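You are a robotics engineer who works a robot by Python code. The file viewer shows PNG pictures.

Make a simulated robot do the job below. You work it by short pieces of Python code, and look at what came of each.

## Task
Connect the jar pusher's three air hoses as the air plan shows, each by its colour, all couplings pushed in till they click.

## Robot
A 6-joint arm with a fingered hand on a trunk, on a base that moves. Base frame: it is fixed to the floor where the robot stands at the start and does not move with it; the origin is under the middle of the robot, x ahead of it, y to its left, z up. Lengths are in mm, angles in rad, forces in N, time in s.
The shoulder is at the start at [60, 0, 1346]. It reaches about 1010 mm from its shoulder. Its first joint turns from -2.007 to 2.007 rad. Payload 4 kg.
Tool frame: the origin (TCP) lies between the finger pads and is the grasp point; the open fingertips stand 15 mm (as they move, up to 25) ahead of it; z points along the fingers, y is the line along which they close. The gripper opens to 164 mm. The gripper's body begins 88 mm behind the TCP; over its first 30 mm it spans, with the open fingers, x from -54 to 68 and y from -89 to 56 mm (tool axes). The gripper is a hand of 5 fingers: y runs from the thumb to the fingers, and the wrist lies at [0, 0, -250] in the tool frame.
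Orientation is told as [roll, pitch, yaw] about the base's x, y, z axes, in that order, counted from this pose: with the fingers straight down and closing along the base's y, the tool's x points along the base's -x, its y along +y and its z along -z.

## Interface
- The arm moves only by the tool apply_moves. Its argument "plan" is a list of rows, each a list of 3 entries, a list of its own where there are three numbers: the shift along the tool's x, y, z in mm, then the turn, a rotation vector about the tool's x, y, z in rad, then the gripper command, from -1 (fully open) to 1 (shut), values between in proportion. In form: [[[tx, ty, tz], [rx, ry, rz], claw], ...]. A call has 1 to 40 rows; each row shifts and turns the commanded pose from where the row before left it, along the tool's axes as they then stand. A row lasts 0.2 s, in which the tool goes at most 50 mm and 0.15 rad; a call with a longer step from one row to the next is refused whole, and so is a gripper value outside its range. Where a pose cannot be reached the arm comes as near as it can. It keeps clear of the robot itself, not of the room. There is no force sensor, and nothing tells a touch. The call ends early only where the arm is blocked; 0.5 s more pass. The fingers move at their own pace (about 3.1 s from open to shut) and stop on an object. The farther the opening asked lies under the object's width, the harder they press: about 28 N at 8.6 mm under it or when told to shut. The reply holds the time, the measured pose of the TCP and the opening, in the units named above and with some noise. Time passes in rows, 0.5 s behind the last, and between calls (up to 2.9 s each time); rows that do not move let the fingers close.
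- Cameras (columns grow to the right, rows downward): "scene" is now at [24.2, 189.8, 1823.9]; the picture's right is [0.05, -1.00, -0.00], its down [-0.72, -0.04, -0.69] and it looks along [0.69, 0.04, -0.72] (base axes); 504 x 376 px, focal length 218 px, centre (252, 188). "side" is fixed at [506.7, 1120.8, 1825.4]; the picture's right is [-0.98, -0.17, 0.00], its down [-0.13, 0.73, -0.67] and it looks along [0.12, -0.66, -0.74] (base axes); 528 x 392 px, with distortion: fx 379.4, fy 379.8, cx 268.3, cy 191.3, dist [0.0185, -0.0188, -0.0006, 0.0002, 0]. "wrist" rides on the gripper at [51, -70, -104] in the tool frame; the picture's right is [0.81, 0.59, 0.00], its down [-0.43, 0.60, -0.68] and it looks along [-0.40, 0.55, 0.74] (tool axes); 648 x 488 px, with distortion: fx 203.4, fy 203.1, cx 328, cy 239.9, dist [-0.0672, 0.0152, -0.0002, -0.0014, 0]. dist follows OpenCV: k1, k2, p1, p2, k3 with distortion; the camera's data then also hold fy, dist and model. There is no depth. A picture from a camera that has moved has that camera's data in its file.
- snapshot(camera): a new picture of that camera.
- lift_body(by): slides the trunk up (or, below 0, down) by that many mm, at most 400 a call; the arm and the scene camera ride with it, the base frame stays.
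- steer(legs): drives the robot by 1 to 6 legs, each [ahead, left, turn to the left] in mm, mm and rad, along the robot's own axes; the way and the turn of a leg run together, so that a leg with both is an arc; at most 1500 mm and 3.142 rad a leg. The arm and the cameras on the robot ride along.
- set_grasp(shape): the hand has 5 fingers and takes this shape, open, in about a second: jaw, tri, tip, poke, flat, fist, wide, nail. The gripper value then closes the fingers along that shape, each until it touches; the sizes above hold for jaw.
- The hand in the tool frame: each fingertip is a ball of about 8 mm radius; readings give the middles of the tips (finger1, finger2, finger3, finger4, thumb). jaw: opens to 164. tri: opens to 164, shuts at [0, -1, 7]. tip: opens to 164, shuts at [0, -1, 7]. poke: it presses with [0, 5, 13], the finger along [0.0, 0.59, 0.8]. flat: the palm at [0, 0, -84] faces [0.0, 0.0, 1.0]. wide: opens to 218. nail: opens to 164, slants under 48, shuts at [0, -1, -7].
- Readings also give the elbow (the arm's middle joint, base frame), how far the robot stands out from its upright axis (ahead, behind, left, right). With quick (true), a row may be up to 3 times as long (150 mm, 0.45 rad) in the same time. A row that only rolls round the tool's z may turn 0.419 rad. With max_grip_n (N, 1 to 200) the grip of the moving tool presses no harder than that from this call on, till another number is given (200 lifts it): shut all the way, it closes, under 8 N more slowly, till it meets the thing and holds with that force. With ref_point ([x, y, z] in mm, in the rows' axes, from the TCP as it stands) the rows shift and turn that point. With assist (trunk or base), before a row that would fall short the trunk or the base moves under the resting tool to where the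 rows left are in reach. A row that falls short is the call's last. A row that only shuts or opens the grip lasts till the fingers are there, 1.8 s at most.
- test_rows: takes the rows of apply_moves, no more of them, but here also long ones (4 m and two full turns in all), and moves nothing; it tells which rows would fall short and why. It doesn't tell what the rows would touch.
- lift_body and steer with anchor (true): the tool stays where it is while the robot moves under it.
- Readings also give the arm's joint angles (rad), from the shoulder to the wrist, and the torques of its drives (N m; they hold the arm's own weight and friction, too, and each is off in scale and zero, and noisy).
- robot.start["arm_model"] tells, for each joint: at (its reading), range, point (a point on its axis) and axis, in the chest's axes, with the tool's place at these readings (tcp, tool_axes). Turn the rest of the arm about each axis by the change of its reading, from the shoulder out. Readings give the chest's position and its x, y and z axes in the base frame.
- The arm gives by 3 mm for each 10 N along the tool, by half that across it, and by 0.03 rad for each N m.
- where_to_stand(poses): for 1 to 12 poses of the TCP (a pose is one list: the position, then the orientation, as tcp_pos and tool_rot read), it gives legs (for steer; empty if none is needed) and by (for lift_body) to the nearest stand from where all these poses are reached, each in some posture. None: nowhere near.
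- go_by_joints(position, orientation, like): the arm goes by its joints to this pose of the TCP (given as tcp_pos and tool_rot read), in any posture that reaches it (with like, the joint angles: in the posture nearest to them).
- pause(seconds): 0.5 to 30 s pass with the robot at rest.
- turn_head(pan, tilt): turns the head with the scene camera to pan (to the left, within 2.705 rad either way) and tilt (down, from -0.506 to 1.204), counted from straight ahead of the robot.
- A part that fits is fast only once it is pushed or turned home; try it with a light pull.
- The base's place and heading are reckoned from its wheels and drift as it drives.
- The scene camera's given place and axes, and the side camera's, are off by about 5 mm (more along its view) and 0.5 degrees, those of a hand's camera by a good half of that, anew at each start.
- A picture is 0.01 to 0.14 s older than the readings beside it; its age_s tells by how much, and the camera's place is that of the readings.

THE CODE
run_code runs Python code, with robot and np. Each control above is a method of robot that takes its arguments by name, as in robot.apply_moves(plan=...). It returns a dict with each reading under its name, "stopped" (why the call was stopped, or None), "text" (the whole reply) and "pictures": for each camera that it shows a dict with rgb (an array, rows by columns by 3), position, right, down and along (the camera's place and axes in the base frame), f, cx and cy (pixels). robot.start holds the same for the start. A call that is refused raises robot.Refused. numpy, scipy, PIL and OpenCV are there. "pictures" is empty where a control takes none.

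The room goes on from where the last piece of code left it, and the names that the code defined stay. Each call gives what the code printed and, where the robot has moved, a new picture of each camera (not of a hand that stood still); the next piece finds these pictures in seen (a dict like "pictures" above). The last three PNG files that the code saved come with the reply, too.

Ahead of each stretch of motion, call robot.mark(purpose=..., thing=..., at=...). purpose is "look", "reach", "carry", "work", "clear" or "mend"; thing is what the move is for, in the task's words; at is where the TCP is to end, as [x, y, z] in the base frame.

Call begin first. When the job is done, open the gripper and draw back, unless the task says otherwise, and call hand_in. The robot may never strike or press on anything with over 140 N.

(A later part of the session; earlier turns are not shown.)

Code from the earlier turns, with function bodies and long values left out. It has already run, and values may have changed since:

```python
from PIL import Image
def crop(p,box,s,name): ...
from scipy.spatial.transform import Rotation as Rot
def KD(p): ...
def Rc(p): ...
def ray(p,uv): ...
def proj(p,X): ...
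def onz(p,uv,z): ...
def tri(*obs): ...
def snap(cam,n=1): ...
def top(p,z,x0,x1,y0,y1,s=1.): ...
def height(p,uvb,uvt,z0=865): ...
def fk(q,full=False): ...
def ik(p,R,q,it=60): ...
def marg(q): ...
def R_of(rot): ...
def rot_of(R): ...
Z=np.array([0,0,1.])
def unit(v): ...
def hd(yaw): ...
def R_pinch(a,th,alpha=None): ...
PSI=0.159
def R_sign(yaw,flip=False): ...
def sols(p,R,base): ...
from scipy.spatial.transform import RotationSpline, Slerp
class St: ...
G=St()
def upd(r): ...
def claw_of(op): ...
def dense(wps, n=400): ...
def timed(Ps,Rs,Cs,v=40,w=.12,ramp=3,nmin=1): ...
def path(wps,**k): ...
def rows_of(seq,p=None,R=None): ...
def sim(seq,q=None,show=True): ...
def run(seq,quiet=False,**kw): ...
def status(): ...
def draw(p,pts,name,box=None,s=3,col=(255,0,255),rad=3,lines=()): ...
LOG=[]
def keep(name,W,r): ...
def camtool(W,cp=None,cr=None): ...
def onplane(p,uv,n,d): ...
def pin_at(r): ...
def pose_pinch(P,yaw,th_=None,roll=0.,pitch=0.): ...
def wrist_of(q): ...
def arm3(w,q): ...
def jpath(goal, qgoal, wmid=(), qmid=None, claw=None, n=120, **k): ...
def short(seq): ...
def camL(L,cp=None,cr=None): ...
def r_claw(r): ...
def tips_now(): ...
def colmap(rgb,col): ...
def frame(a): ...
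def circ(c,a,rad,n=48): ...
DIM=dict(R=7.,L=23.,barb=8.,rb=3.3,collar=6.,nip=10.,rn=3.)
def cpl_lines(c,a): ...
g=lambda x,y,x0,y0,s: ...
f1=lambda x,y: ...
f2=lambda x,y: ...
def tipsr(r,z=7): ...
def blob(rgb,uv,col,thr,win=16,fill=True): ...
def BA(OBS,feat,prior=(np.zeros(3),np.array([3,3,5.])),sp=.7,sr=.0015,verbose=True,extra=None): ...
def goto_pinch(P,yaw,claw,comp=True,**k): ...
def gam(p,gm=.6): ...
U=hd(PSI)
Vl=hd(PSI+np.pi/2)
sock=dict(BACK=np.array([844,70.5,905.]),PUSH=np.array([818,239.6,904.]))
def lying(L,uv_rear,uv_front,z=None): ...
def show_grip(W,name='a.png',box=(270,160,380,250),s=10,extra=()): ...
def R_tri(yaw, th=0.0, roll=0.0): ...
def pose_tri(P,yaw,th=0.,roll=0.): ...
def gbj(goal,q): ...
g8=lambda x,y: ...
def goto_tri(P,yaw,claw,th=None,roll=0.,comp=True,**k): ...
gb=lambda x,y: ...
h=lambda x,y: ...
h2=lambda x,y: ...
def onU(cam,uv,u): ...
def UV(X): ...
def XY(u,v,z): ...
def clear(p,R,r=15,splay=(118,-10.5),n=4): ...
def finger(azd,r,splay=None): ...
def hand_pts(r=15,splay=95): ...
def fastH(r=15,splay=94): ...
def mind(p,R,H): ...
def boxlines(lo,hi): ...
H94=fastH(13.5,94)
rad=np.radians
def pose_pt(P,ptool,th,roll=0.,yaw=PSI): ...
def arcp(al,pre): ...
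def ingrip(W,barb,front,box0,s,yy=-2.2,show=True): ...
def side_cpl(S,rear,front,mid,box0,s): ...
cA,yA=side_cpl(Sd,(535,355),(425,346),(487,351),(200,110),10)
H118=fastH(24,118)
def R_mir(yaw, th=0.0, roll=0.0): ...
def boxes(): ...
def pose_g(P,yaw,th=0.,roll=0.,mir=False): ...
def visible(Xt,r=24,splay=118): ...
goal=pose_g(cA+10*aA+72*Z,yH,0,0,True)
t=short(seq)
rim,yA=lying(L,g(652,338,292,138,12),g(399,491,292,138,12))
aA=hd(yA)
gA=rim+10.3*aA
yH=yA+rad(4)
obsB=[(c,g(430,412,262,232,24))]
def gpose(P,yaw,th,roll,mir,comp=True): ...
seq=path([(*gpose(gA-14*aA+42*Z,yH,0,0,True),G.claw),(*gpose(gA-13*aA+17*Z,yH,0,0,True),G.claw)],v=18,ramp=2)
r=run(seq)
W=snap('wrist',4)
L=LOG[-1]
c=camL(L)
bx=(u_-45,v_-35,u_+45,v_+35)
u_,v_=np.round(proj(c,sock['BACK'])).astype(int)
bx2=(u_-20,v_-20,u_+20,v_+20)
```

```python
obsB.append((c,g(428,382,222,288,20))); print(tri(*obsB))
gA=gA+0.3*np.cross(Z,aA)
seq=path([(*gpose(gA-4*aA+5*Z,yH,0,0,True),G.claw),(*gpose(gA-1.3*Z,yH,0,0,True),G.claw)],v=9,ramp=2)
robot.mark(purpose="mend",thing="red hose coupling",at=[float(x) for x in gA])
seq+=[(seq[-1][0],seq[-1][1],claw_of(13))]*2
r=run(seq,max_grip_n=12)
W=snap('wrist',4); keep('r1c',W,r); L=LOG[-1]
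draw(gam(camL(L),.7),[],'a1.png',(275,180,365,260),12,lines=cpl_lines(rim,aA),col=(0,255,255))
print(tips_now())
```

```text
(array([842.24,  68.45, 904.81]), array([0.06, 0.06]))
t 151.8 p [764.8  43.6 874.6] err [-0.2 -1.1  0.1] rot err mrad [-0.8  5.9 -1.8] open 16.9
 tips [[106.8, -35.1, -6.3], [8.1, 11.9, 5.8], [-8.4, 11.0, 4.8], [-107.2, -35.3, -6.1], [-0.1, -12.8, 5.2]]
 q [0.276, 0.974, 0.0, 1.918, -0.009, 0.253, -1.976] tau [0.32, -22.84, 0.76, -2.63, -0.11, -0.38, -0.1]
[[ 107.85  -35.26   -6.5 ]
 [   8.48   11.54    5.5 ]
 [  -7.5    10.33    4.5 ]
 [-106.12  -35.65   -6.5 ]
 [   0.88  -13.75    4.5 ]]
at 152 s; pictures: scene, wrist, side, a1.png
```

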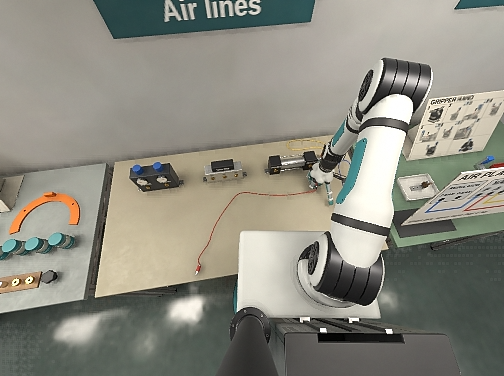

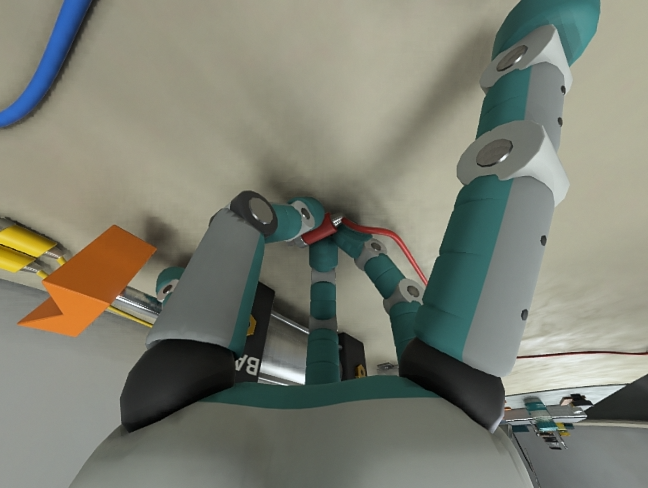

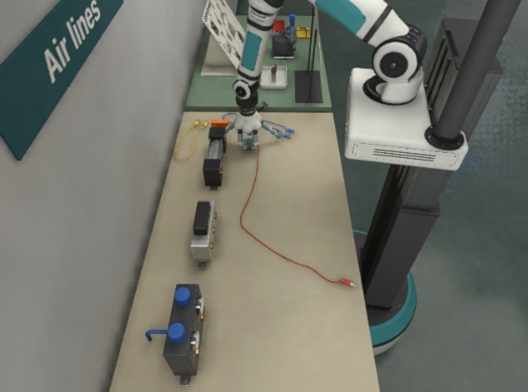

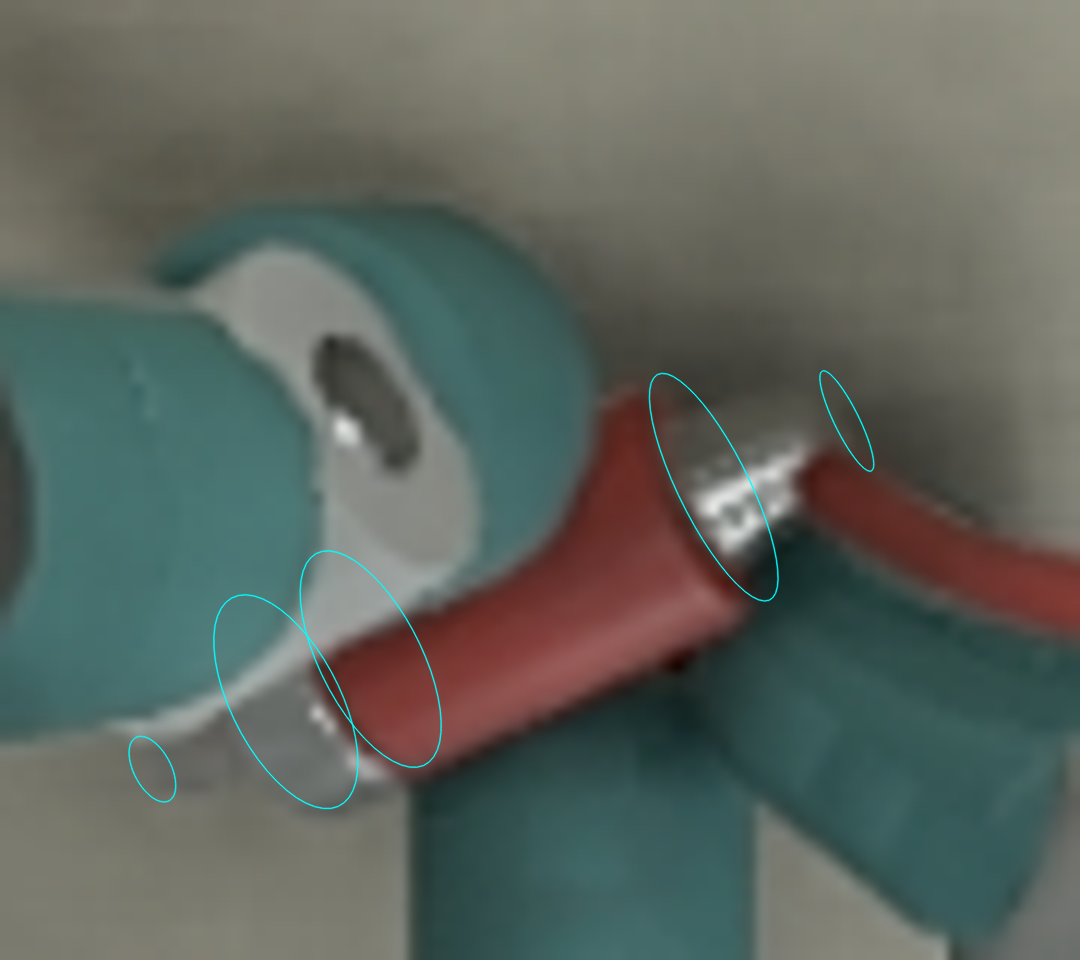

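```python
p0,R0=G.pc.copy(),G.Rc.copy()
wps=[(p0-10*aA+9*Z,R0,G.claw),(p0-20*aA+26*Z,R0,G.claw),(*gpose(sock['BACK']-100*U-10*Vl+10*Z,PSI,rad(3),0,True),G.claw)]
seq=path(wps,v=12,w=.05,ramp=2); H112=fastH(13.5,112)
print([round(mind(s[0],s[1],H112)[0]) for s in seq])
robot.mark(purpose="carry",thing="red hose coupling",at=[float(x) for x in seq[-1][0]])
r=run(seq)
W=snap('wrist',6); keep('r1d',W,r); L=LOG[-1]
draw(gam(camL(L),.7),[],'a1.png',(275,180,365,260),12)
print(tips_now())
```

```text
[1, 6, 12, 14, 12, 9, 8]
t 153.7 p [748.8  47.2 921.9] err [ 0.4 -0.   0.3] rot err mrad [ 3.1 -0.2 -2.8] open 15.8
 tips [[89.2, -28.8, 5.1], [9.0, 12.0, 5.9], [-7.8, 11.4, 5.5], [-91.3, -30.4, 3.3], [0.6, -12.9, 6.0]]
 q [0.295, 0.819, 0.0, 2.072, 0.129, 0.206, -2.15] tau [0.22, -21.62, 0.81, -2.71, 0.03, -0.08, -0.22]
[[ 89.57 -29.5    4.91]
 [ 10.04  11.44   6.07]
 [ -7.3   11.71   4.98]
 [-89.91 -29.87   4.3 ]
 [  0.8  -13.33   5.55]]
at 154 s; pictures: scene, wrist, side, a1.png
```

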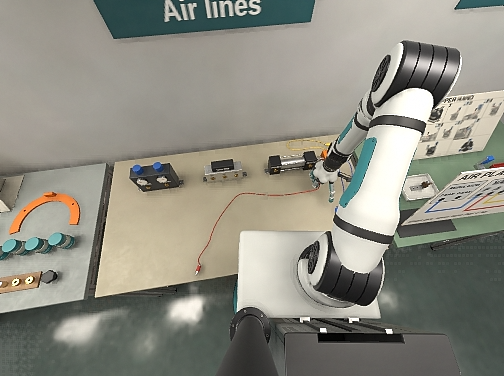

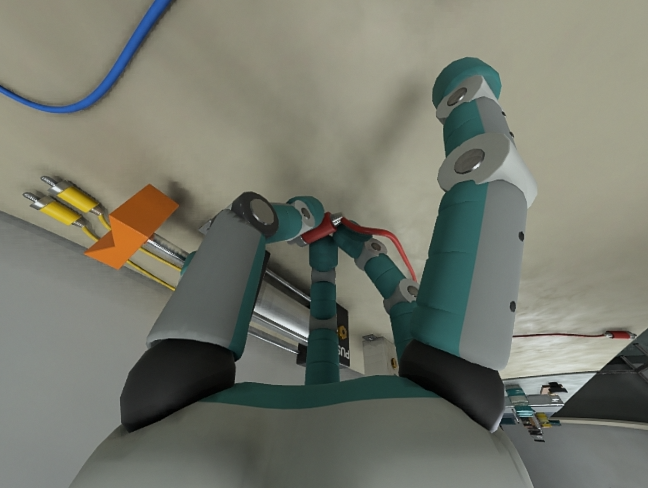

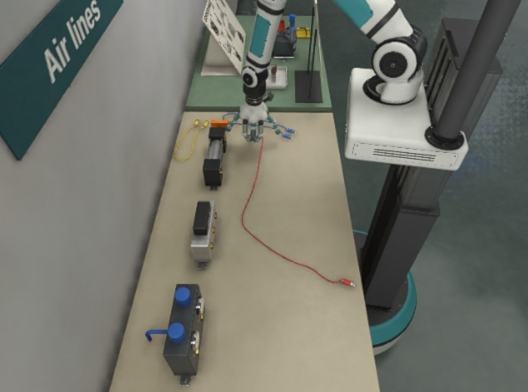

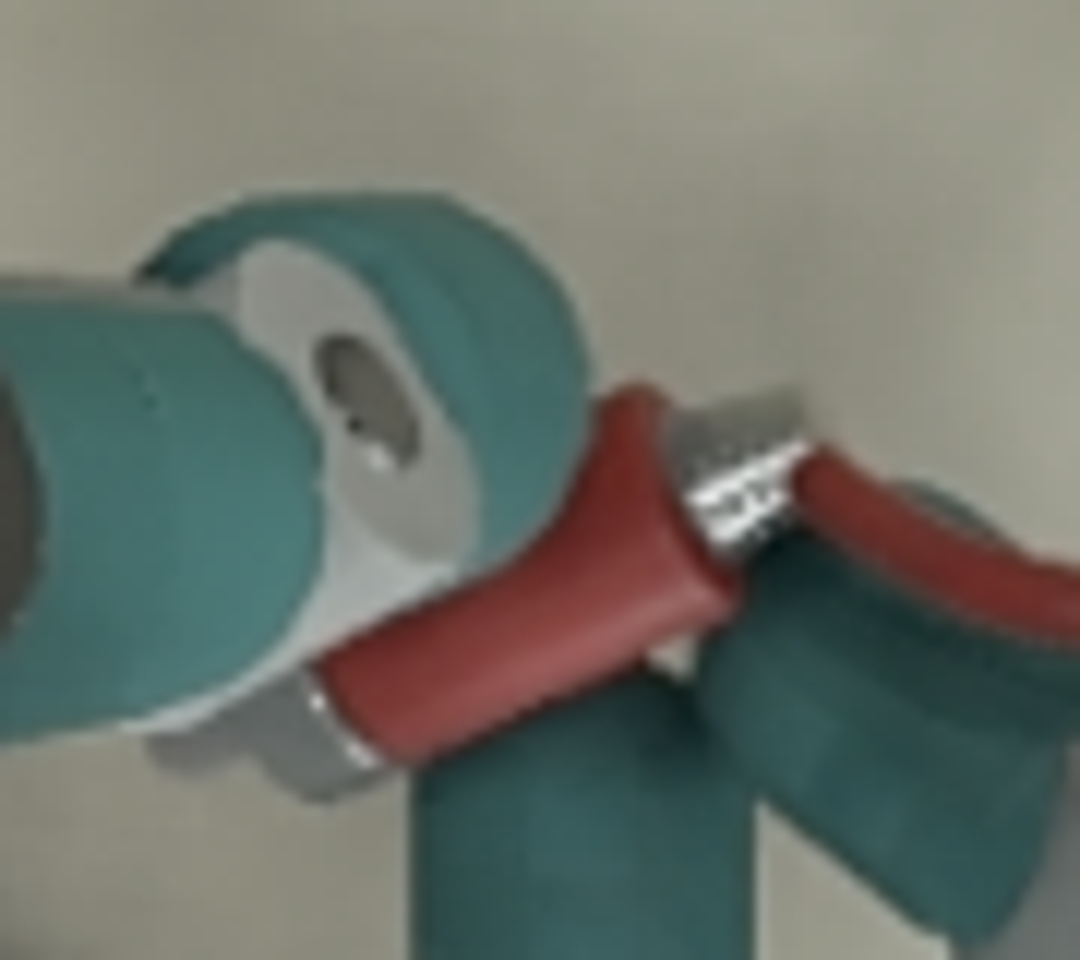

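```python
from scipy.optimize import least_squares
DIM.update(R=6.75,L=22.4,barb=6.5,rb=3.9,collar=5.2,nip=9.8,rn=2.85)
def sil(ct,c,a,R_,s0,s1,side):
    v=np.array(ct['position'])-(c+a*(s0+s1)/2); v-=a*(v@a); D=np.linalg.norm(v); v/=D; n=np.cross(a,v)*side
    o=R_*(v*R_/D+n*np.sqrt(1-(R_/D)**2)); return np.array([c+a*s+o for s in np.linspace(s0,s1,12)])
def cpl_curves(ct,c,a):
    d=DIM; L1_=d['L']+d['collar']; L2_=L1_+d['nip']; C={}
    C['rim']=circ(c,a,d['R']); C['front']=circ(c+a*d['L'],a,d['R']); C['collar']=circ(c+a*L1_,a,d['R']); C['barb']=circ(c-a*d['barb'],a,d['rb']); C['tip']=circ(c+a*L2_,a,d['rn']*.6); C['tip0']=circ(c+a*(L2_-1.5),a,d['rn'])
    for sd in(1,-1):
        C['s%+d'%sd]=sil(ct,c,a,d['R'],0,L1_,sd); C['n%+d'%sd]=sil(ct,c,a,d['rn'],L1_,L2_-1.5,sd); C['b%+d'%sd]=sil(ct,c,a,d['rb'],-d['barb'],0,sd)
    return C
def pdist(P,u):
    A_,B_=P[:-1],P[1:]; d=B_-A_; t=np.clip(((u-A_)*d).sum(1)/(d*d).sum(1),0,1); return np.linalg.norm(A_+d*t[:,None]-u,axis=1).min()
def fit_grip(W,pts,box,s,mir,y0=-.75,sy=.4,yaw0=0.,syaw=2.,x0=None,name='a2.png'):
    ct=camtool(W); sg=-1 if mir else 1
    def ca(x):
        a=np.array([sg*np.cos(x[3])*np.cos(x[4]),np.sin(x[4]),np.sin(x[3])*np.cos(x[4])]); return x[:3],a
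    def res(x):
        c,a=ca(x); C=cpl_curves(ct,c,a); o=[]
        for k,L_ in pts.items():
            Ps=[proj(ct,C[k+t]) for t in('+1','-1')] if k in('s','n','b') else [proj(ct,C[k])]
            o+=[min(pdist(P,np.array(g(*u,box[0],box[1],s))) for P in Ps)/.35 for u in L_]
        return np.r_[o,((c+10.3*a)[1]-y0)/sy,(np.degrees(x[4])-yaw0)/syaw]
    f=least_squares(res,x0 if x0 is not None else [-sg*10.3,y0,7.5,0.02,0],x_scale=[1,1,1,.05,.05]); c,a=ca(f.x)
    tip=c+a*(DIM['L']+DIM['collar']+DIM['nip'])
    print('rim',c,'pitch %.1f yaw %.1f'%tuple(np.degrees(f.x[3:])),'tip',tip,'rms px %.2f'%(np.sqrt(np.mean(f.fun[:-2]**2))*.35))
    draw(gam(ct,.7),[],name,box,s,lines=list(cpl_curves(ct,c,a).values()),col=(0,255,255)); return tip,a
tipT,aT=fit_grip(W,dict(s=[(450,745),(550,697),(640,655),(360,790)],rim=[(645,383),(742,595)],front=[(318,670),(350,728),(395,767)],collar=[(265,755),(305,798)],n=[(215,769),(245,757)],b=[(700,408),(770,387)],tip=[(146,745)]),(275,180,365,260),12,True)
```

```text
rim [8.15 0.37 9.9 ] pitch -3.5 yaw -7.5 tip [-28.86  -4.5    7.63] rms px 0.31
at 154 s; pictures: a2.png
```

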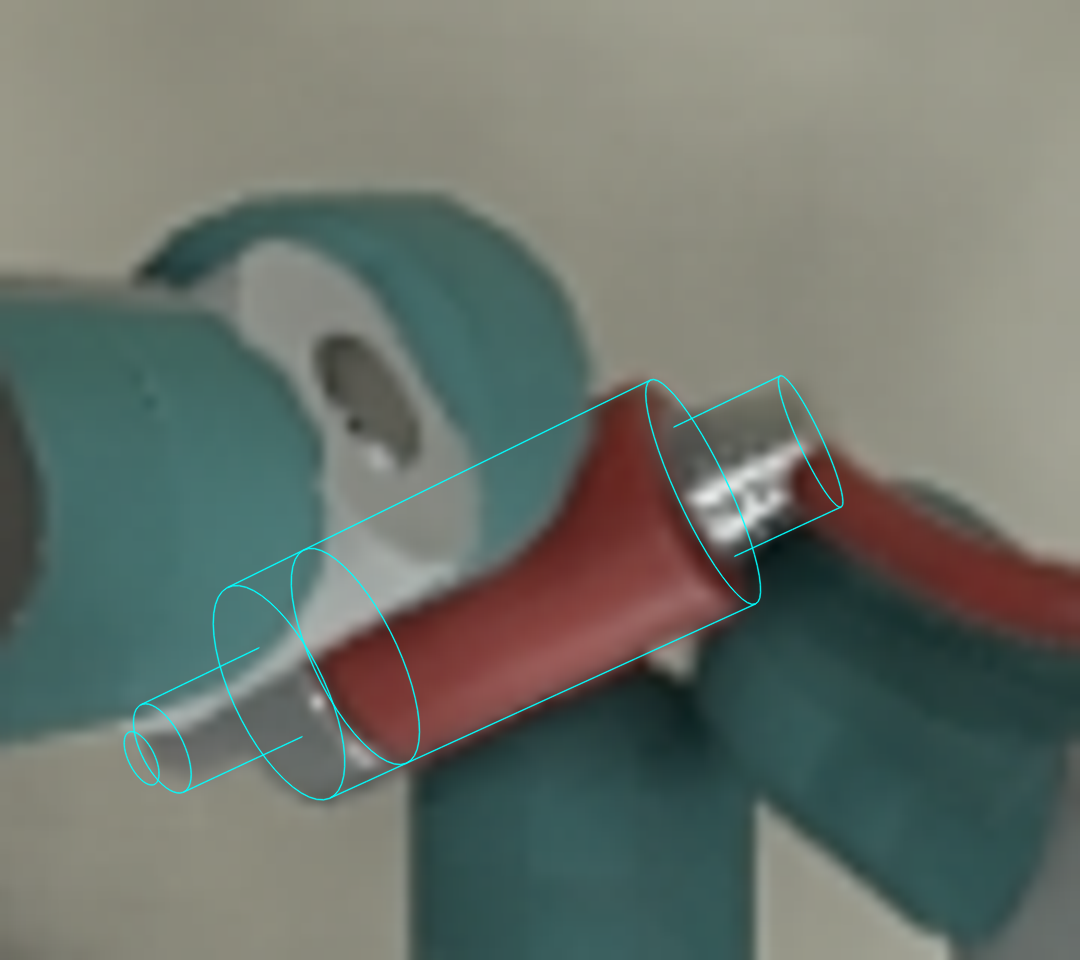

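```python
def fit_grip(W,pts,box,s,mir,y0=-.75,sy=.7,yaw0=0.,syaw=3.,z0=7.5,sz=1.,pit0=0.5,spit=1.,x0=None,name='a2.png'):
    ct=camtool(W); sg=-1 if mir else 1
    def ca(x):
        a=np.array([sg*np.cos(x[3])*np.cos(x[4]),np.sin(x[4]),np.sin(x[3])*np.cos(x[4])]); return x[:3],a
    def res(x):
        c,a=ca(x); C=cpl_curves(ct,c,a); o=[]
        for k,L_ in pts.items():
            Ps=[proj(ct,C[k+t]) for t in('+1','-1')] if k in('s','n','b') else [proj(ct,C[k])]
            o+=[min(pdist(P,np.array(g(*u,box[0],box[1],s))) for P in Ps)/.6 for u in L_]
        m=c+10.3*a
        return np.r_[o,(m[1]-y0)/sy,(np.degrees(x[4])-yaw0)/syaw,(m[2]-z0)/sz,(np.degrees(x[3])-pit0)/spit]
    f=least_squares(res,x0 if x0 is not None else [-sg*10.3,y0,z0,rad(pit0),rad(yaw0)],x_scale=[1,1,1,.05,.05]); c,a=ca(f.x)
    tip=c+a*(DIM['L']+DIM['collar']+DIM['nip'])
    print('rim',c,'pitch %.1f yaw %.1f'%tuple(np.degrees(f.x[3:])),'tip',tip,'rms px %.2f'%(np.sqrt(np.mean(f.fun[:-4]**2))*.6))
    draw(gam(ct,.7),[],name,box,s,lines=list(cpl_curves(ct,c,a).values()),col=(0,255,255)); return tip,a
DIM.update(nip=9.3,rn=2.6)
PT=dict(s=[(450,745),(550,697),(640,655),(360,790)],rim=[(645,383),(742,595)],front=[(318,670),(350,728),(395,767)],collar=[(265,755),(305,798)],n=[(215,769),(245,757)],b=[(700,408),(770,387)],tip=[(146,745)])
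tipT,aT=fit_grip(W,PT,(275,180,365,260),12,True,yaw0=-3)
def pose_tip(P,tipT,th,roll,dyaw,mir):
    # hand orientation: yaw about its own z first (dyaw>0: its nose axis toward the thumb), then lean and roll
    R=(R_mir if mir else R_tri)(PSI,th,roll)@Rot.from_rotvec([0,0,dyaw if mir else -dyaw]).as_matrix()
    return np.array(P,float)-R@tipT,R
sock['BACK2']=np.array([843.5,69.2,904.5]); SB=sock['BACK2']
for th in(2,5,8):
    for dy in(-4,-2,0,2):
        out=[]
        for ro in(-40,-30,-20,-10,0,20):
            ps=[pose_tip(sock['BACK']+d*U,tipT,rad(th),rad(ro),rad(dy),True) for d in(-1,3,9)]
            m=[mind(*p,H94) for p in ps]; out.append('%d: %.0f/%.0f'%(ro,min(m[0][0],m[1][0]),m[2][0]))
        print(th,dy,'mis %.1f'%np.degrees(np.arccos((ps[0][1]@aT)@U)),out)
```

```text
rim [ 8.98 -0.67  8.11] pitch 0.0 yaw -5.1 tip [-27.77  -3.92   8.14] rms px 0.33
2 -4 mis 2.2 ['-40: -7/-0', '-30: -7/-1', '-20: -8/-2', '-10: -9/-8', '0: -13/-6', '20: -11/-6']
2 -2 mis 3.6 ['-40: -7/-1', '-30: -6/-2', '-20: -7/-3', '-10: -8/-7', '0: -12/-7', '20: -12/-7']
2 0 mis 5.4 ['-40: -7/-2', '-30: -6/-3', '-20: -6/-4', '-10: -6/-5', '0: -10/-7', '20: -12/-8']
2 2 mis 7.3 ['-40: -7/-3', '-30: -6/-4', '-20: -5/-5', '-10: -5/-5', '0: -9/-8', '20: -12/-9']
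5 -4 mis 5.1 ['-40: -6/1', '-30: -7/0', '-20: -7/-2', '-10: -9/-8', '0: -13/-7', '20: -11/-5']
5 -2 mis 5.8 ['-40: -7/-0', '-30: -6/-1', '-20: -6/-2', '-10: -8/-6', '0: -12/-7', '20: -12/-5']
5 0 mis 7.1 ['-40: -6/-1', '-30: -6/-1', '-20: -5/-3', '-10: -6/-4', '0: -10/-7', '20: -13/-7']
5 2 mis 8.6 ['-40: -6/-2', '-30: -5/-2', '-20: -4/-4', '-10: -4/-4', '0: -9/-7', '20: -13/-7']
8 -4 mis 8.0 ['-40: -6/2', '-30: -6/1', '-20: -7/-2', '-10: -9/-7', '0: -13/-7', '20: -12/-4']
8 -2 mis 8.5 ['-40: -6/1', '-30: -6/1', '-20: -6/-0', '-10: -8/-6', '0: -12/-8', '20: -12/-5']
8 0 mis 9.4 ['-40: -6/0', '-30: -5/-0', '-20: -5/-1', '-10: -6/-4', '0: -10/-9', '20: -13/-5']
8 2 mis 10.6 ['-40: -4/-1', '-30: -3/-1', '-20: -3/-2', '-10: -4/-2', '0: -9/-9', '20: -13/-6']
at 154 s; pictures: a2.png
```

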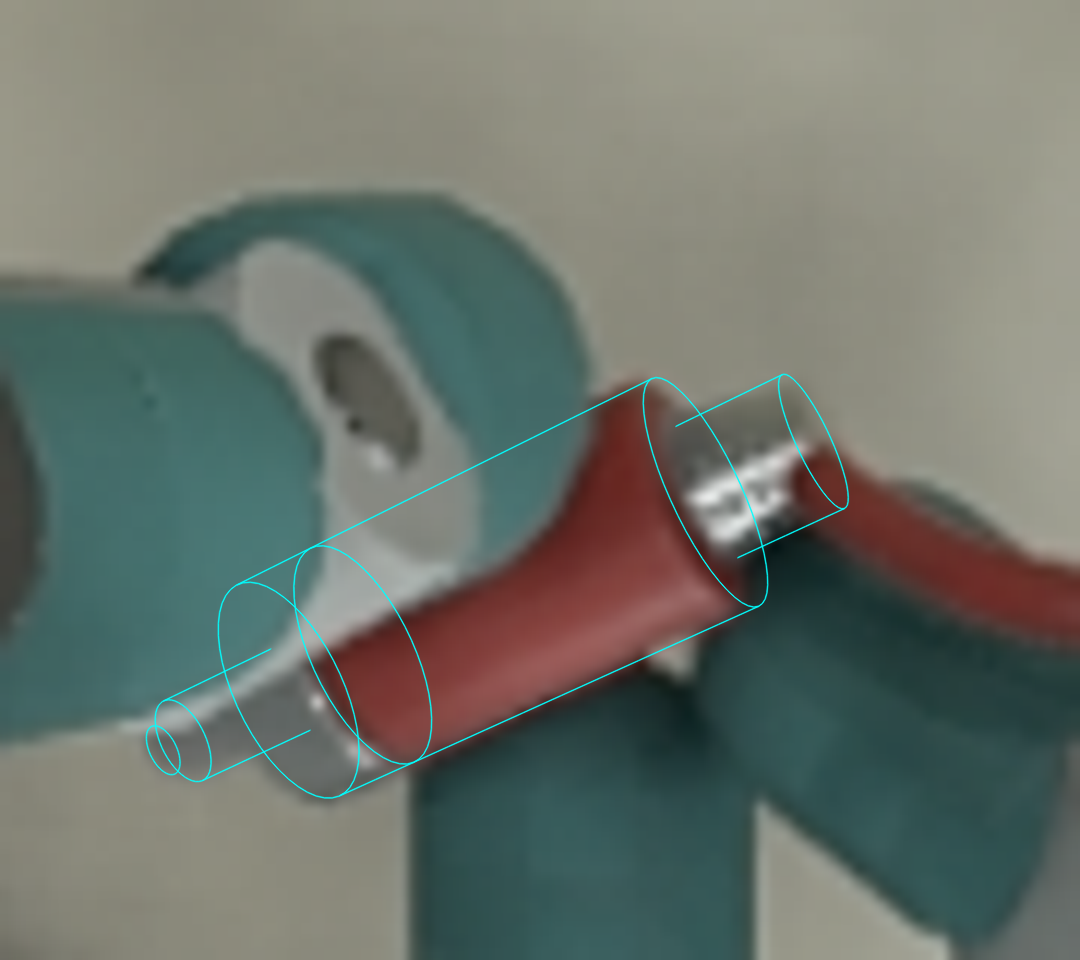

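```python
ORI=(rad(3),rad(-32),rad(-3))
def rel(k,u,v,z): return sock[k]+u*U+v*Vl+z*Z
def ptip(P,comp=False):
    p,R=pose_tip(P,tipT,*ORI,MIR); return (p-(G.p-G.pc) if comp else p),R
MIR=True
for w in[(-60,-14,26),(-45,-14,28),(-35,-16,28),(-25,-16,24),(-12,-16,16),(-12,-16,8),(-8,-16,5),(3,-14,15),(3,0,15),(-1.5,0,13),(-1.5,0,0),(3,0,0),(9,0,0)]:
    p,R=ptip(rel('BACK',*w)); print(w,clear(p,R,r=13.5,splay=94,n=3),'vis',visible((np.array([rel('BACK',0,0,0),rel('BACK',0,9,0),rel('BACK',0,0,10)])-p)@R,13.5,94),'f4',UV(p+R@np.array([-89.6,-29,4.6]))-UV(sock['BACK']))
print(UV(G.p+G.R@tipT)-UV(sock['BACK']))
```

```text
(-60, -14, 26) f4/BACKcap:3 f4/prod:21 f4/paddle:25 vis [-7. -5. -7.] f4 [  2.78 -36.12  20.24]
(-45, -14, 28) f4/BACKcap:3 f4/prod:12 f4/paddle:25 vis [-8. -7. -5.] f4 [ 17.78 -36.12  22.24]
(-35, -16, 28) f4/BACKcap:5 f4/prod:9 f4/paddle:24 vis [-9. -8. -5.] f4 [ 27.78 -38.12  22.24]
(-25, -16, 24) f4/BACKcap:5 f4/prod:5 f4/paddle:22 vis [-8. -7. -4.] f4 [ 37.78 -38.12  18.24]
(-12, -16, 16) f4/BACKcap:5 f4/prod:8 f4/paddle:18 vis [-5. -3. -0.] f4 [ 50.78 -38.12  10.24]
(-12, -16, 8) f4/prod:5 f4/BACKcap:5 f4/paddle:15 vis [-1.  1.  4.] f4 [ 50.78 -38.12   2.24]
(-8, -16, 5) f4/BACKcap:5 f4/prod:8 f4/paddle:14 vis [0. 2. 6.] f4 [ 54.78 -38.12  -0.76]
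(3, -14, 15) f4/BACKcap:5 f3/BACKcap:9 f3/rod:13 vis [-7. -4. -0.] f4 [ 65.78 -36.12   9.24]
(3, 0, 15) f4/BACKcap:-3 f3/BACKcap:9 f3/rod:13 vis [-10.  -8.  -4.] f4 [ 65.78 -22.12   9.24]
(-1.5, 0, 13) f4/BACKcap:-7 f3/BACKcap:13 f4/tube:15 vis [-8. -6. -2.] f4 [ 61.28 -22.12   7.24]
(-1.5, 0, 0) f4/BACKcap:-7 f3/BACKcap:9 f4/prod:12 vis [-1.  2.  5.] f4 [ 61.28 -22.12  -5.76]
(3, 0, 0) f4/BACKcap:-3 f3/BACKcap:5 f3/rod:9 vis [-1.  2.  5.] f4 [ 65.78 -22.12  -5.76]
(9, 0, 0) f3/BACKcap:-1 f4/BACKcap:2 f3/rod:3 vis [-1.  2.  6.] f4 [ 71.78 -22.12  -5.76]
[-71.51 -11.6   11.53]
at 154 s; pictures: none, as the robot has not moved
```

```python
R_end=ptip(sock['BACK'])[1]
Rm=Slerp([0,1],Rot.from_matrix([G.Rc,R_end]))(.6).as_matrix()
wps=[(rel('BACK',-56,-17,25)-Rm@tipT,Rm,G.claw)]+[(*ptip(rel('BACK',*w)),G.claw) for w in[(-32,-18,27),(-17,-18,17),(-10,-17,4)]]
seq=path(wps,v=12,w=.08,ramp=2); print([round(mind(s[0],s[1],H94)[0]) for s in seq]); sim(seq); t=short(seq); print(t)
if t.startswith('every') and min(mind(s[0],s[1],H94)[0] for s in seq)>1.5:
    robot.mark(purpose="carry",thing="red hose coupling",at=[float(x) for x in seq[-1][0]])
    r=run(seq)
    W=snap('wrist',6); keep('r1e',W,r); L=LOG[-1]; c=camL(L)
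    draw(gam(c,.6),[],'a1.png',(255,190,355,280),11,lines=[circ(sock['BACK'],U,3.75),circ(SB,U,2.6)],col=(0,255,255))
    print('tip rel',UV(G.p+G.R@tipT)-UV(sock['BACK']))
```

```text
[11, 11, 10, 9, 8, 8, 7, 7, 4, 4, 6, 6]
rows 12 end q [ 0.48  1.1   1.57  0.63  0.89 -2.75] min margins [1.45 1.13 0.49 2.24 0.52 0.23] max step [0.04 0.05 0.08 0.13 0.1  0.16]
every row is in reach
t 156.5 p [810.6  45.4 914.8] err [-0.5 -0.8  0.1] rot err mrad [-3.8  1.5 -3. ] open 14.8
 tips [[95.4, -31.5, 1.2], [9.0, 12.0, 5.9], [-9.1, 12.4, 5.9], [-94.8, -30.1, 1.9], [0.5, -14.0, 5.5]]
 q [0.48, 1.089, 0.0, 1.58, 0.625, 0.885, -2.749] tau [0.04, -26.3, 0.96, -3.6, 0.3, 0.44, -0.22]
tip rel [-10.61 -17.84   4.08]
at 157 s; pictures: scene, wrist, side, a1.png
```

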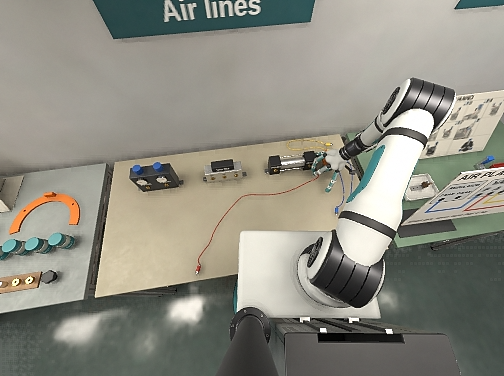

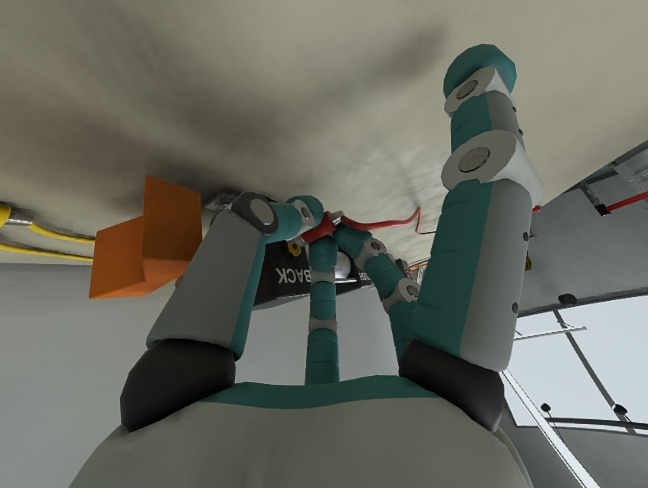

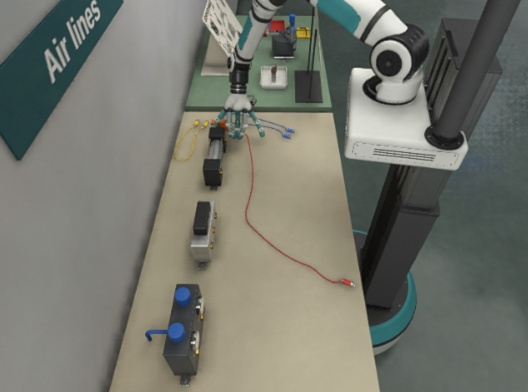

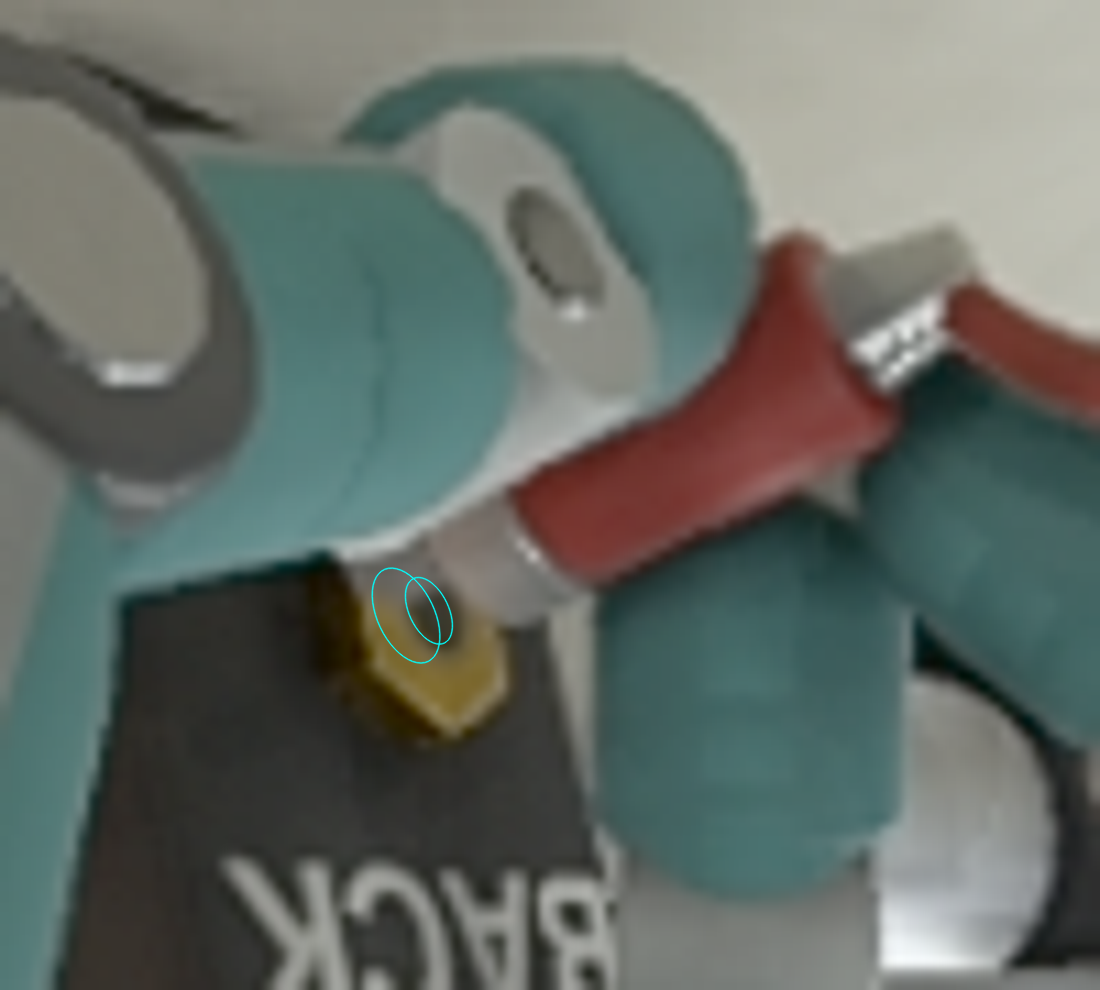

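```python
obsB.append((c,g(437,617,255,190,11))); X,res=tri(*obsB); print(X,res,UV(X)-UV(sock['BACK']))
for i,j in((0,1),(0,2),(1,2)): print(i,j,UV(tri(obsB[i],obsB[j])[0])-UV(sock['BACK']))
hexl=lambda P,af=18.:np.array([P+af/np.sqrt(3)*(np.cos(t)*Z+np.sin(t)*Vl) for t in np.linspace(0,2*np.pi,7)])
ims=[]
for cc,uv in obsB:
    u_,v_=np.round(uv).astype(int); ims.append(draw(gam(cc,.55),[],None,(u_-18,v_-18,u_+18,v_+18),12,lines=[circ(X,U,2.6),hexl(X),hexl(X+5*U)],col=(0,255,255)))
Image.fromarray(np.hstack(ims)).save('a1.png')
print(tips_now())
```

```text
[842.15  68.22 905.23] [0.22 0.31 0.5 ] [-4.16 -1.64  1.53]
0 1 [-4.04 -1.43  1.11]
0 2 [-4.26 -1.81  1.83]
1 2 [-3.9  -1.53  1.49]
[[ 95.63 -31.63   1.3 ]
 [  9.88  11.89   4.97]
 [ -8.39  11.56   5.14]
 [-93.79 -31.47   0.99]
 [  0.63 -14.67   5.77]]
at 157 s; pictures: scene, wrist, side, a1.png
```

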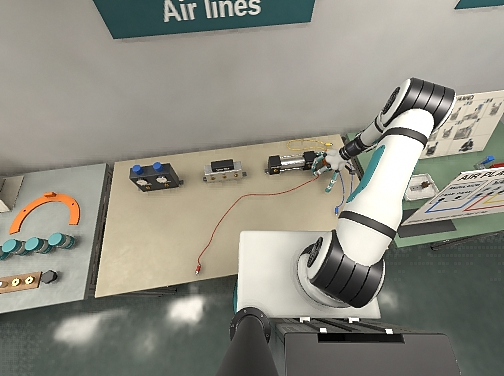

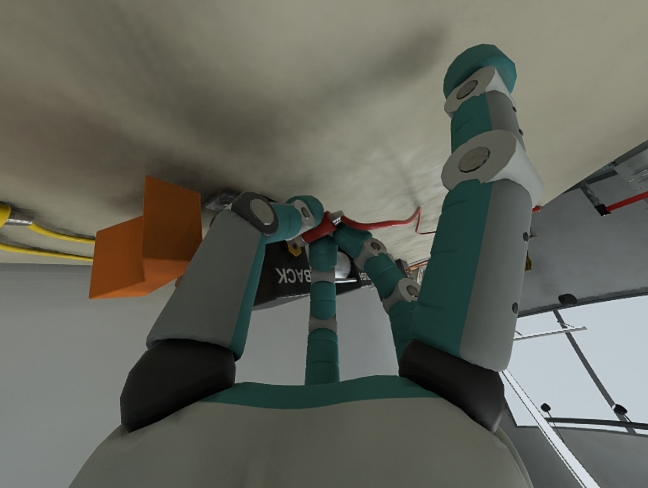

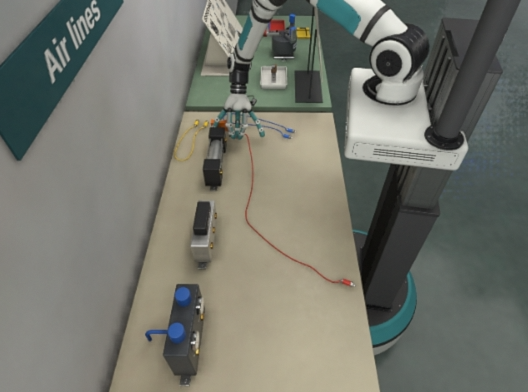

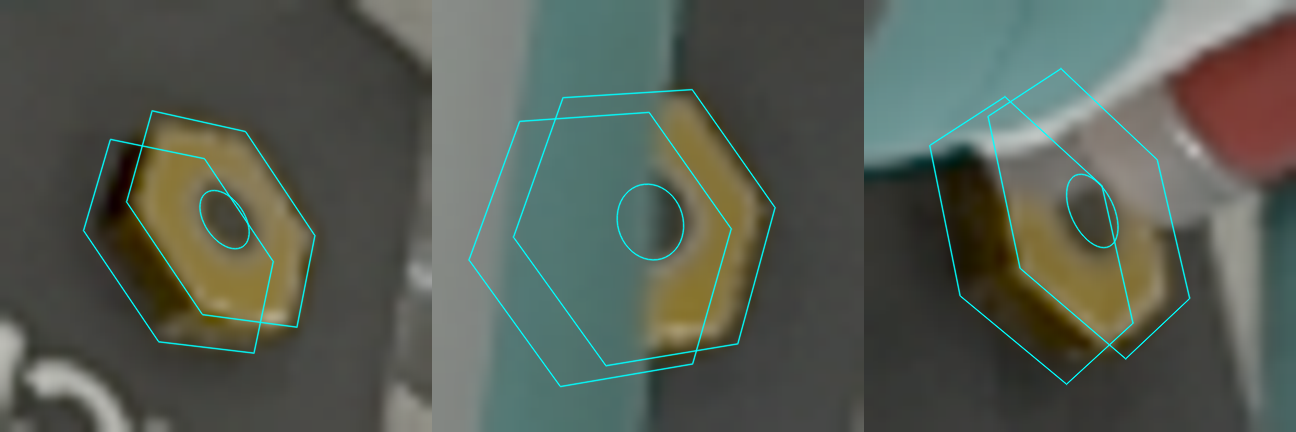

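```python
sock['BACK0']=sock['BACK'].copy(); sock['BACK']=X.copy()
seq=path([(*ptip(rel('BACK',-2.5,-9,1),True),G.claw),(*ptip(rel('BACK',-2,0,0),True),G.claw)],v=6,ramp=1)
robot.mark(purpose="carry",thing="red hose coupling",at=[float(x) for x in seq[-1][0]])
r=run(seq)
def look(name,k,n=6,box=(265,205,345,275),s=13,fn='a1.png'):
    global W,L,c
    W=snap('wrist',n); keep(name,W,G.r); L=LOG[-1]; c=camL(L); P=sock[k]; tp=G.p+G.R@tipT; aw=G.R@aT
    a=draw(gam(c,.6),[],None,box,s); b=draw(gam(c,.6),[],None,box,s,lines=[circ(P,U,2.6),hexl(P,16),circ(tp-1.5*aw,aw,DIM['rn']),circ(tp-DIM['nip']*aw,aw,DIM['R']),circ(tp-(DIM['nip']+DIM['collar'])*aw,aw,DIM['R']),circ(tp-(DIM['nip']+DIM['collar']+DIM['L'])*aw,aw,DIM['R'])],col=(0,255,255))
    Image.fromarray(np.hstack([a,b])).save(fn); print('tip rel',UV(tp)-UV(P),'axis err deg',np.degrees(UV(aw)[1:]))
look('r1f','BACK')
```

```text
t 157.8 p [812.6  61.4 913. ] err [-0.3 -1.4  0.9] rot err mrad [-5.8  1.1 -9.1] open 14.9
 tips [[92.7, -29.7, 2.4], [9.0, 12.0, 5.9], [-8.7, 10.1, 4.8], [-96.0, -33.4, 1.3], [-0.6, -12.7, 5.2]]
 q [0.452, 1.084, 0.0, 1.602, 0.653, 0.86, -2.747] tau [-0.52, -24.9, 0.73, -2.47, 0.15, 1.06, -0.43]
tip rel [-1.94 -0.91  0.74] axis err deg [-3.82  1.31]
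at 158 s; pictures: scene, wrist, side
```

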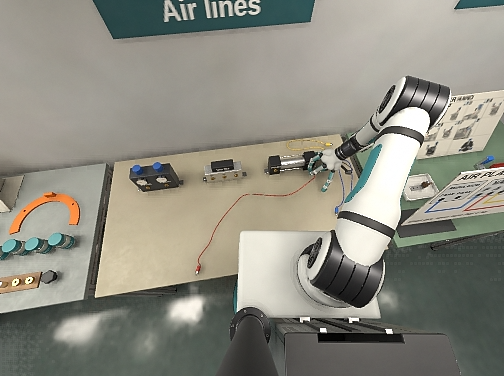

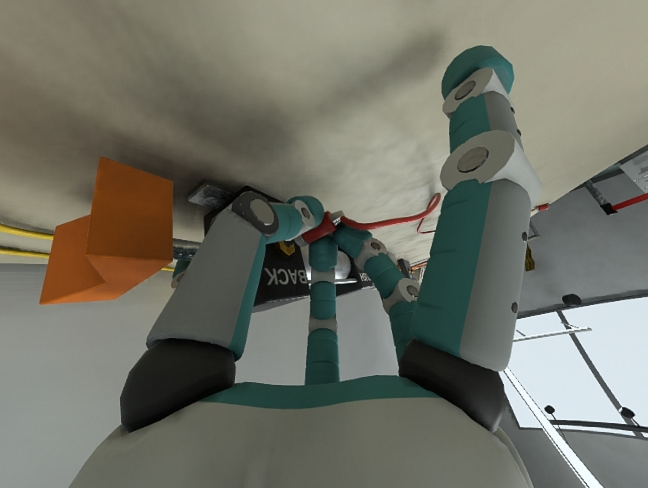

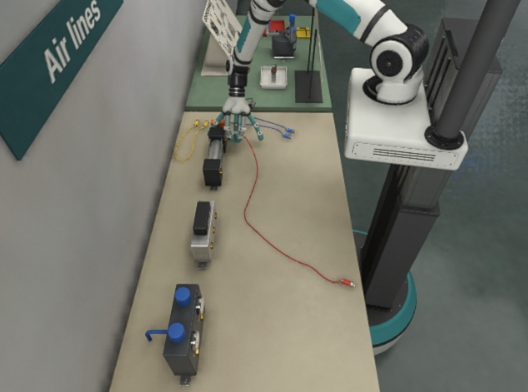

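```python
def look(name,k,n=6,box=(265,205,345,275),s=12,fn='a1.png'):
    global W,L,c
    W=snap('wrist',n); keep(name,W,G.r); L=LOG[-1]; c=camL(L); P=sock[k]; tp=G.p+G.R@tipT; aw=G.R@aT
    draw(gam(c,.6),[],'a1.png',box,s); draw(gam(c,.6),[],'a2.png',box,s,lines=[circ(P,U,2.6),hexl(P,16),circ(tp-1.5*aw,aw,DIM['rn']),circ(tp-DIM['nip']*aw,aw,DIM['R']),circ(tp-(DIM['nip']+DIM['collar'])*aw,aw,DIM['R']),circ(tp-(DIM['nip']+DIM['collar']+DIM['L'])*aw,aw,DIM['R'])],col=(0,255,255))
    print('tip rel',UV(tp)-UV(P),'axis err deg',np.degrees(UV(aw)[1:]))
look('r1f','BACK')
```

```text
tip rel [-1.94 -0.91  0.74] axis err deg [-3.82  1.31]
at 158 s; pictures: a1.png, a2.png
```

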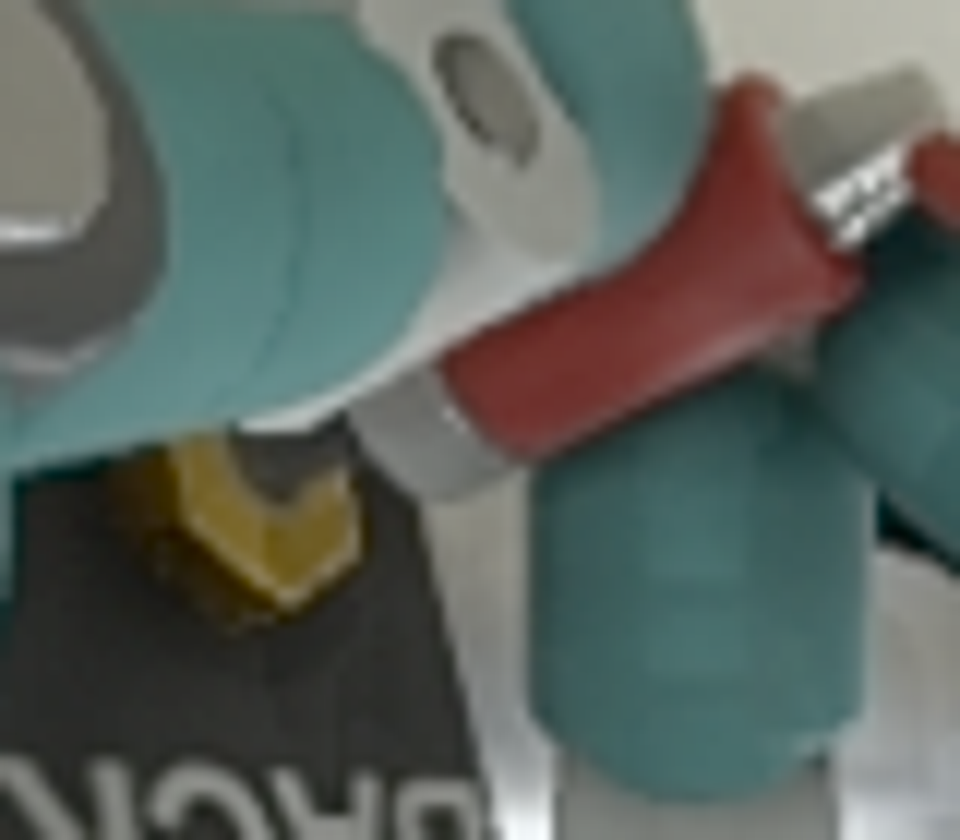

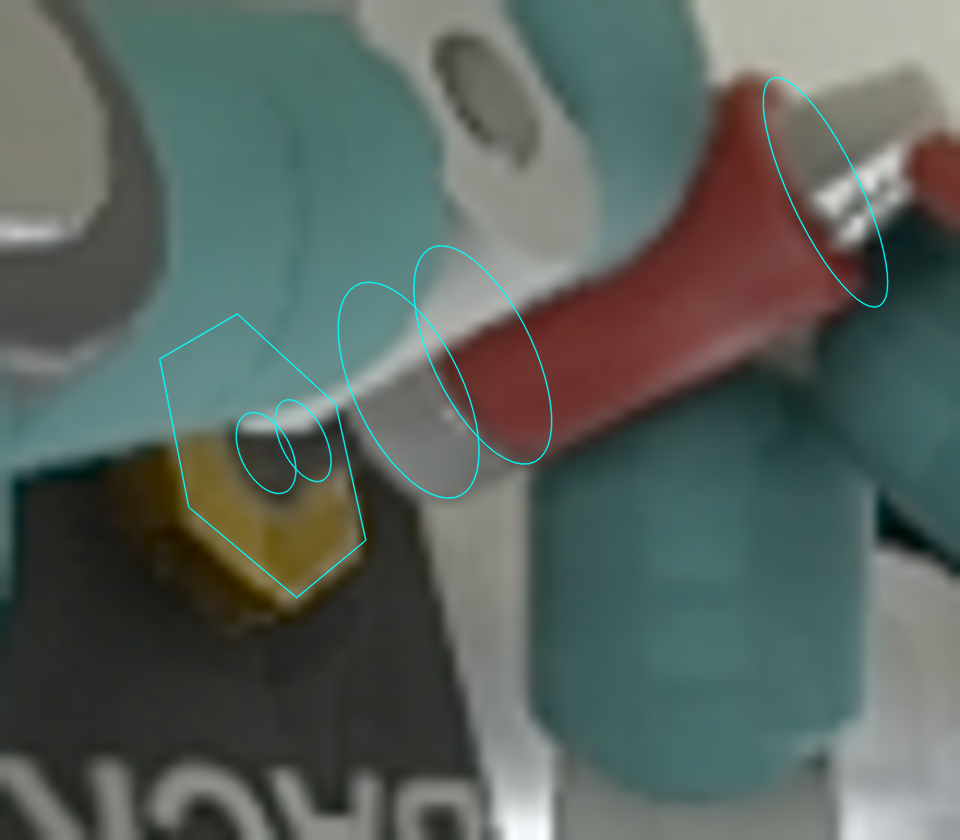

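```python
p0,R0=G.pc.copy(),G.Rc.copy(); dl=0.4*Vl-0.4*Z
seq=[(p0+d*U+dl,R0,G.claw) for d in(1.5,3.5,5.5,7)]
robot.mark(purpose="work",thing="red hose coupling into pusher BACK",at=[float(x) for x in seq[-1][0]])
r=run(seq); look('r1g','BACK')
```

```text
t 159.1 p [818.3  62.8 912.4] err [-1.5 -1.5  0.7] rot err mrad [ 2.1  2.5 -2.6] open 15.9
 tips [[89.5, -28.9, 5.7], [9.0, 12.0, 5.9], [-8.7, 10.1, 4.8], [-93.5, -30.7, 3.1], [-0.3, -12.9, 5.0]]
 q [0.447, 1.101, 0.0, 1.573, 0.651, 0.88, -2.737] tau [-0.02, -26.13, 0.55, -5.08, 0.74, 0.61, -0.28]
tip rel [ 3.9  -0.19  0.15] axis err deg [-3.46  1.28]
at 159 s; pictures: scene, wrist, side, a1.png, a2.png
```

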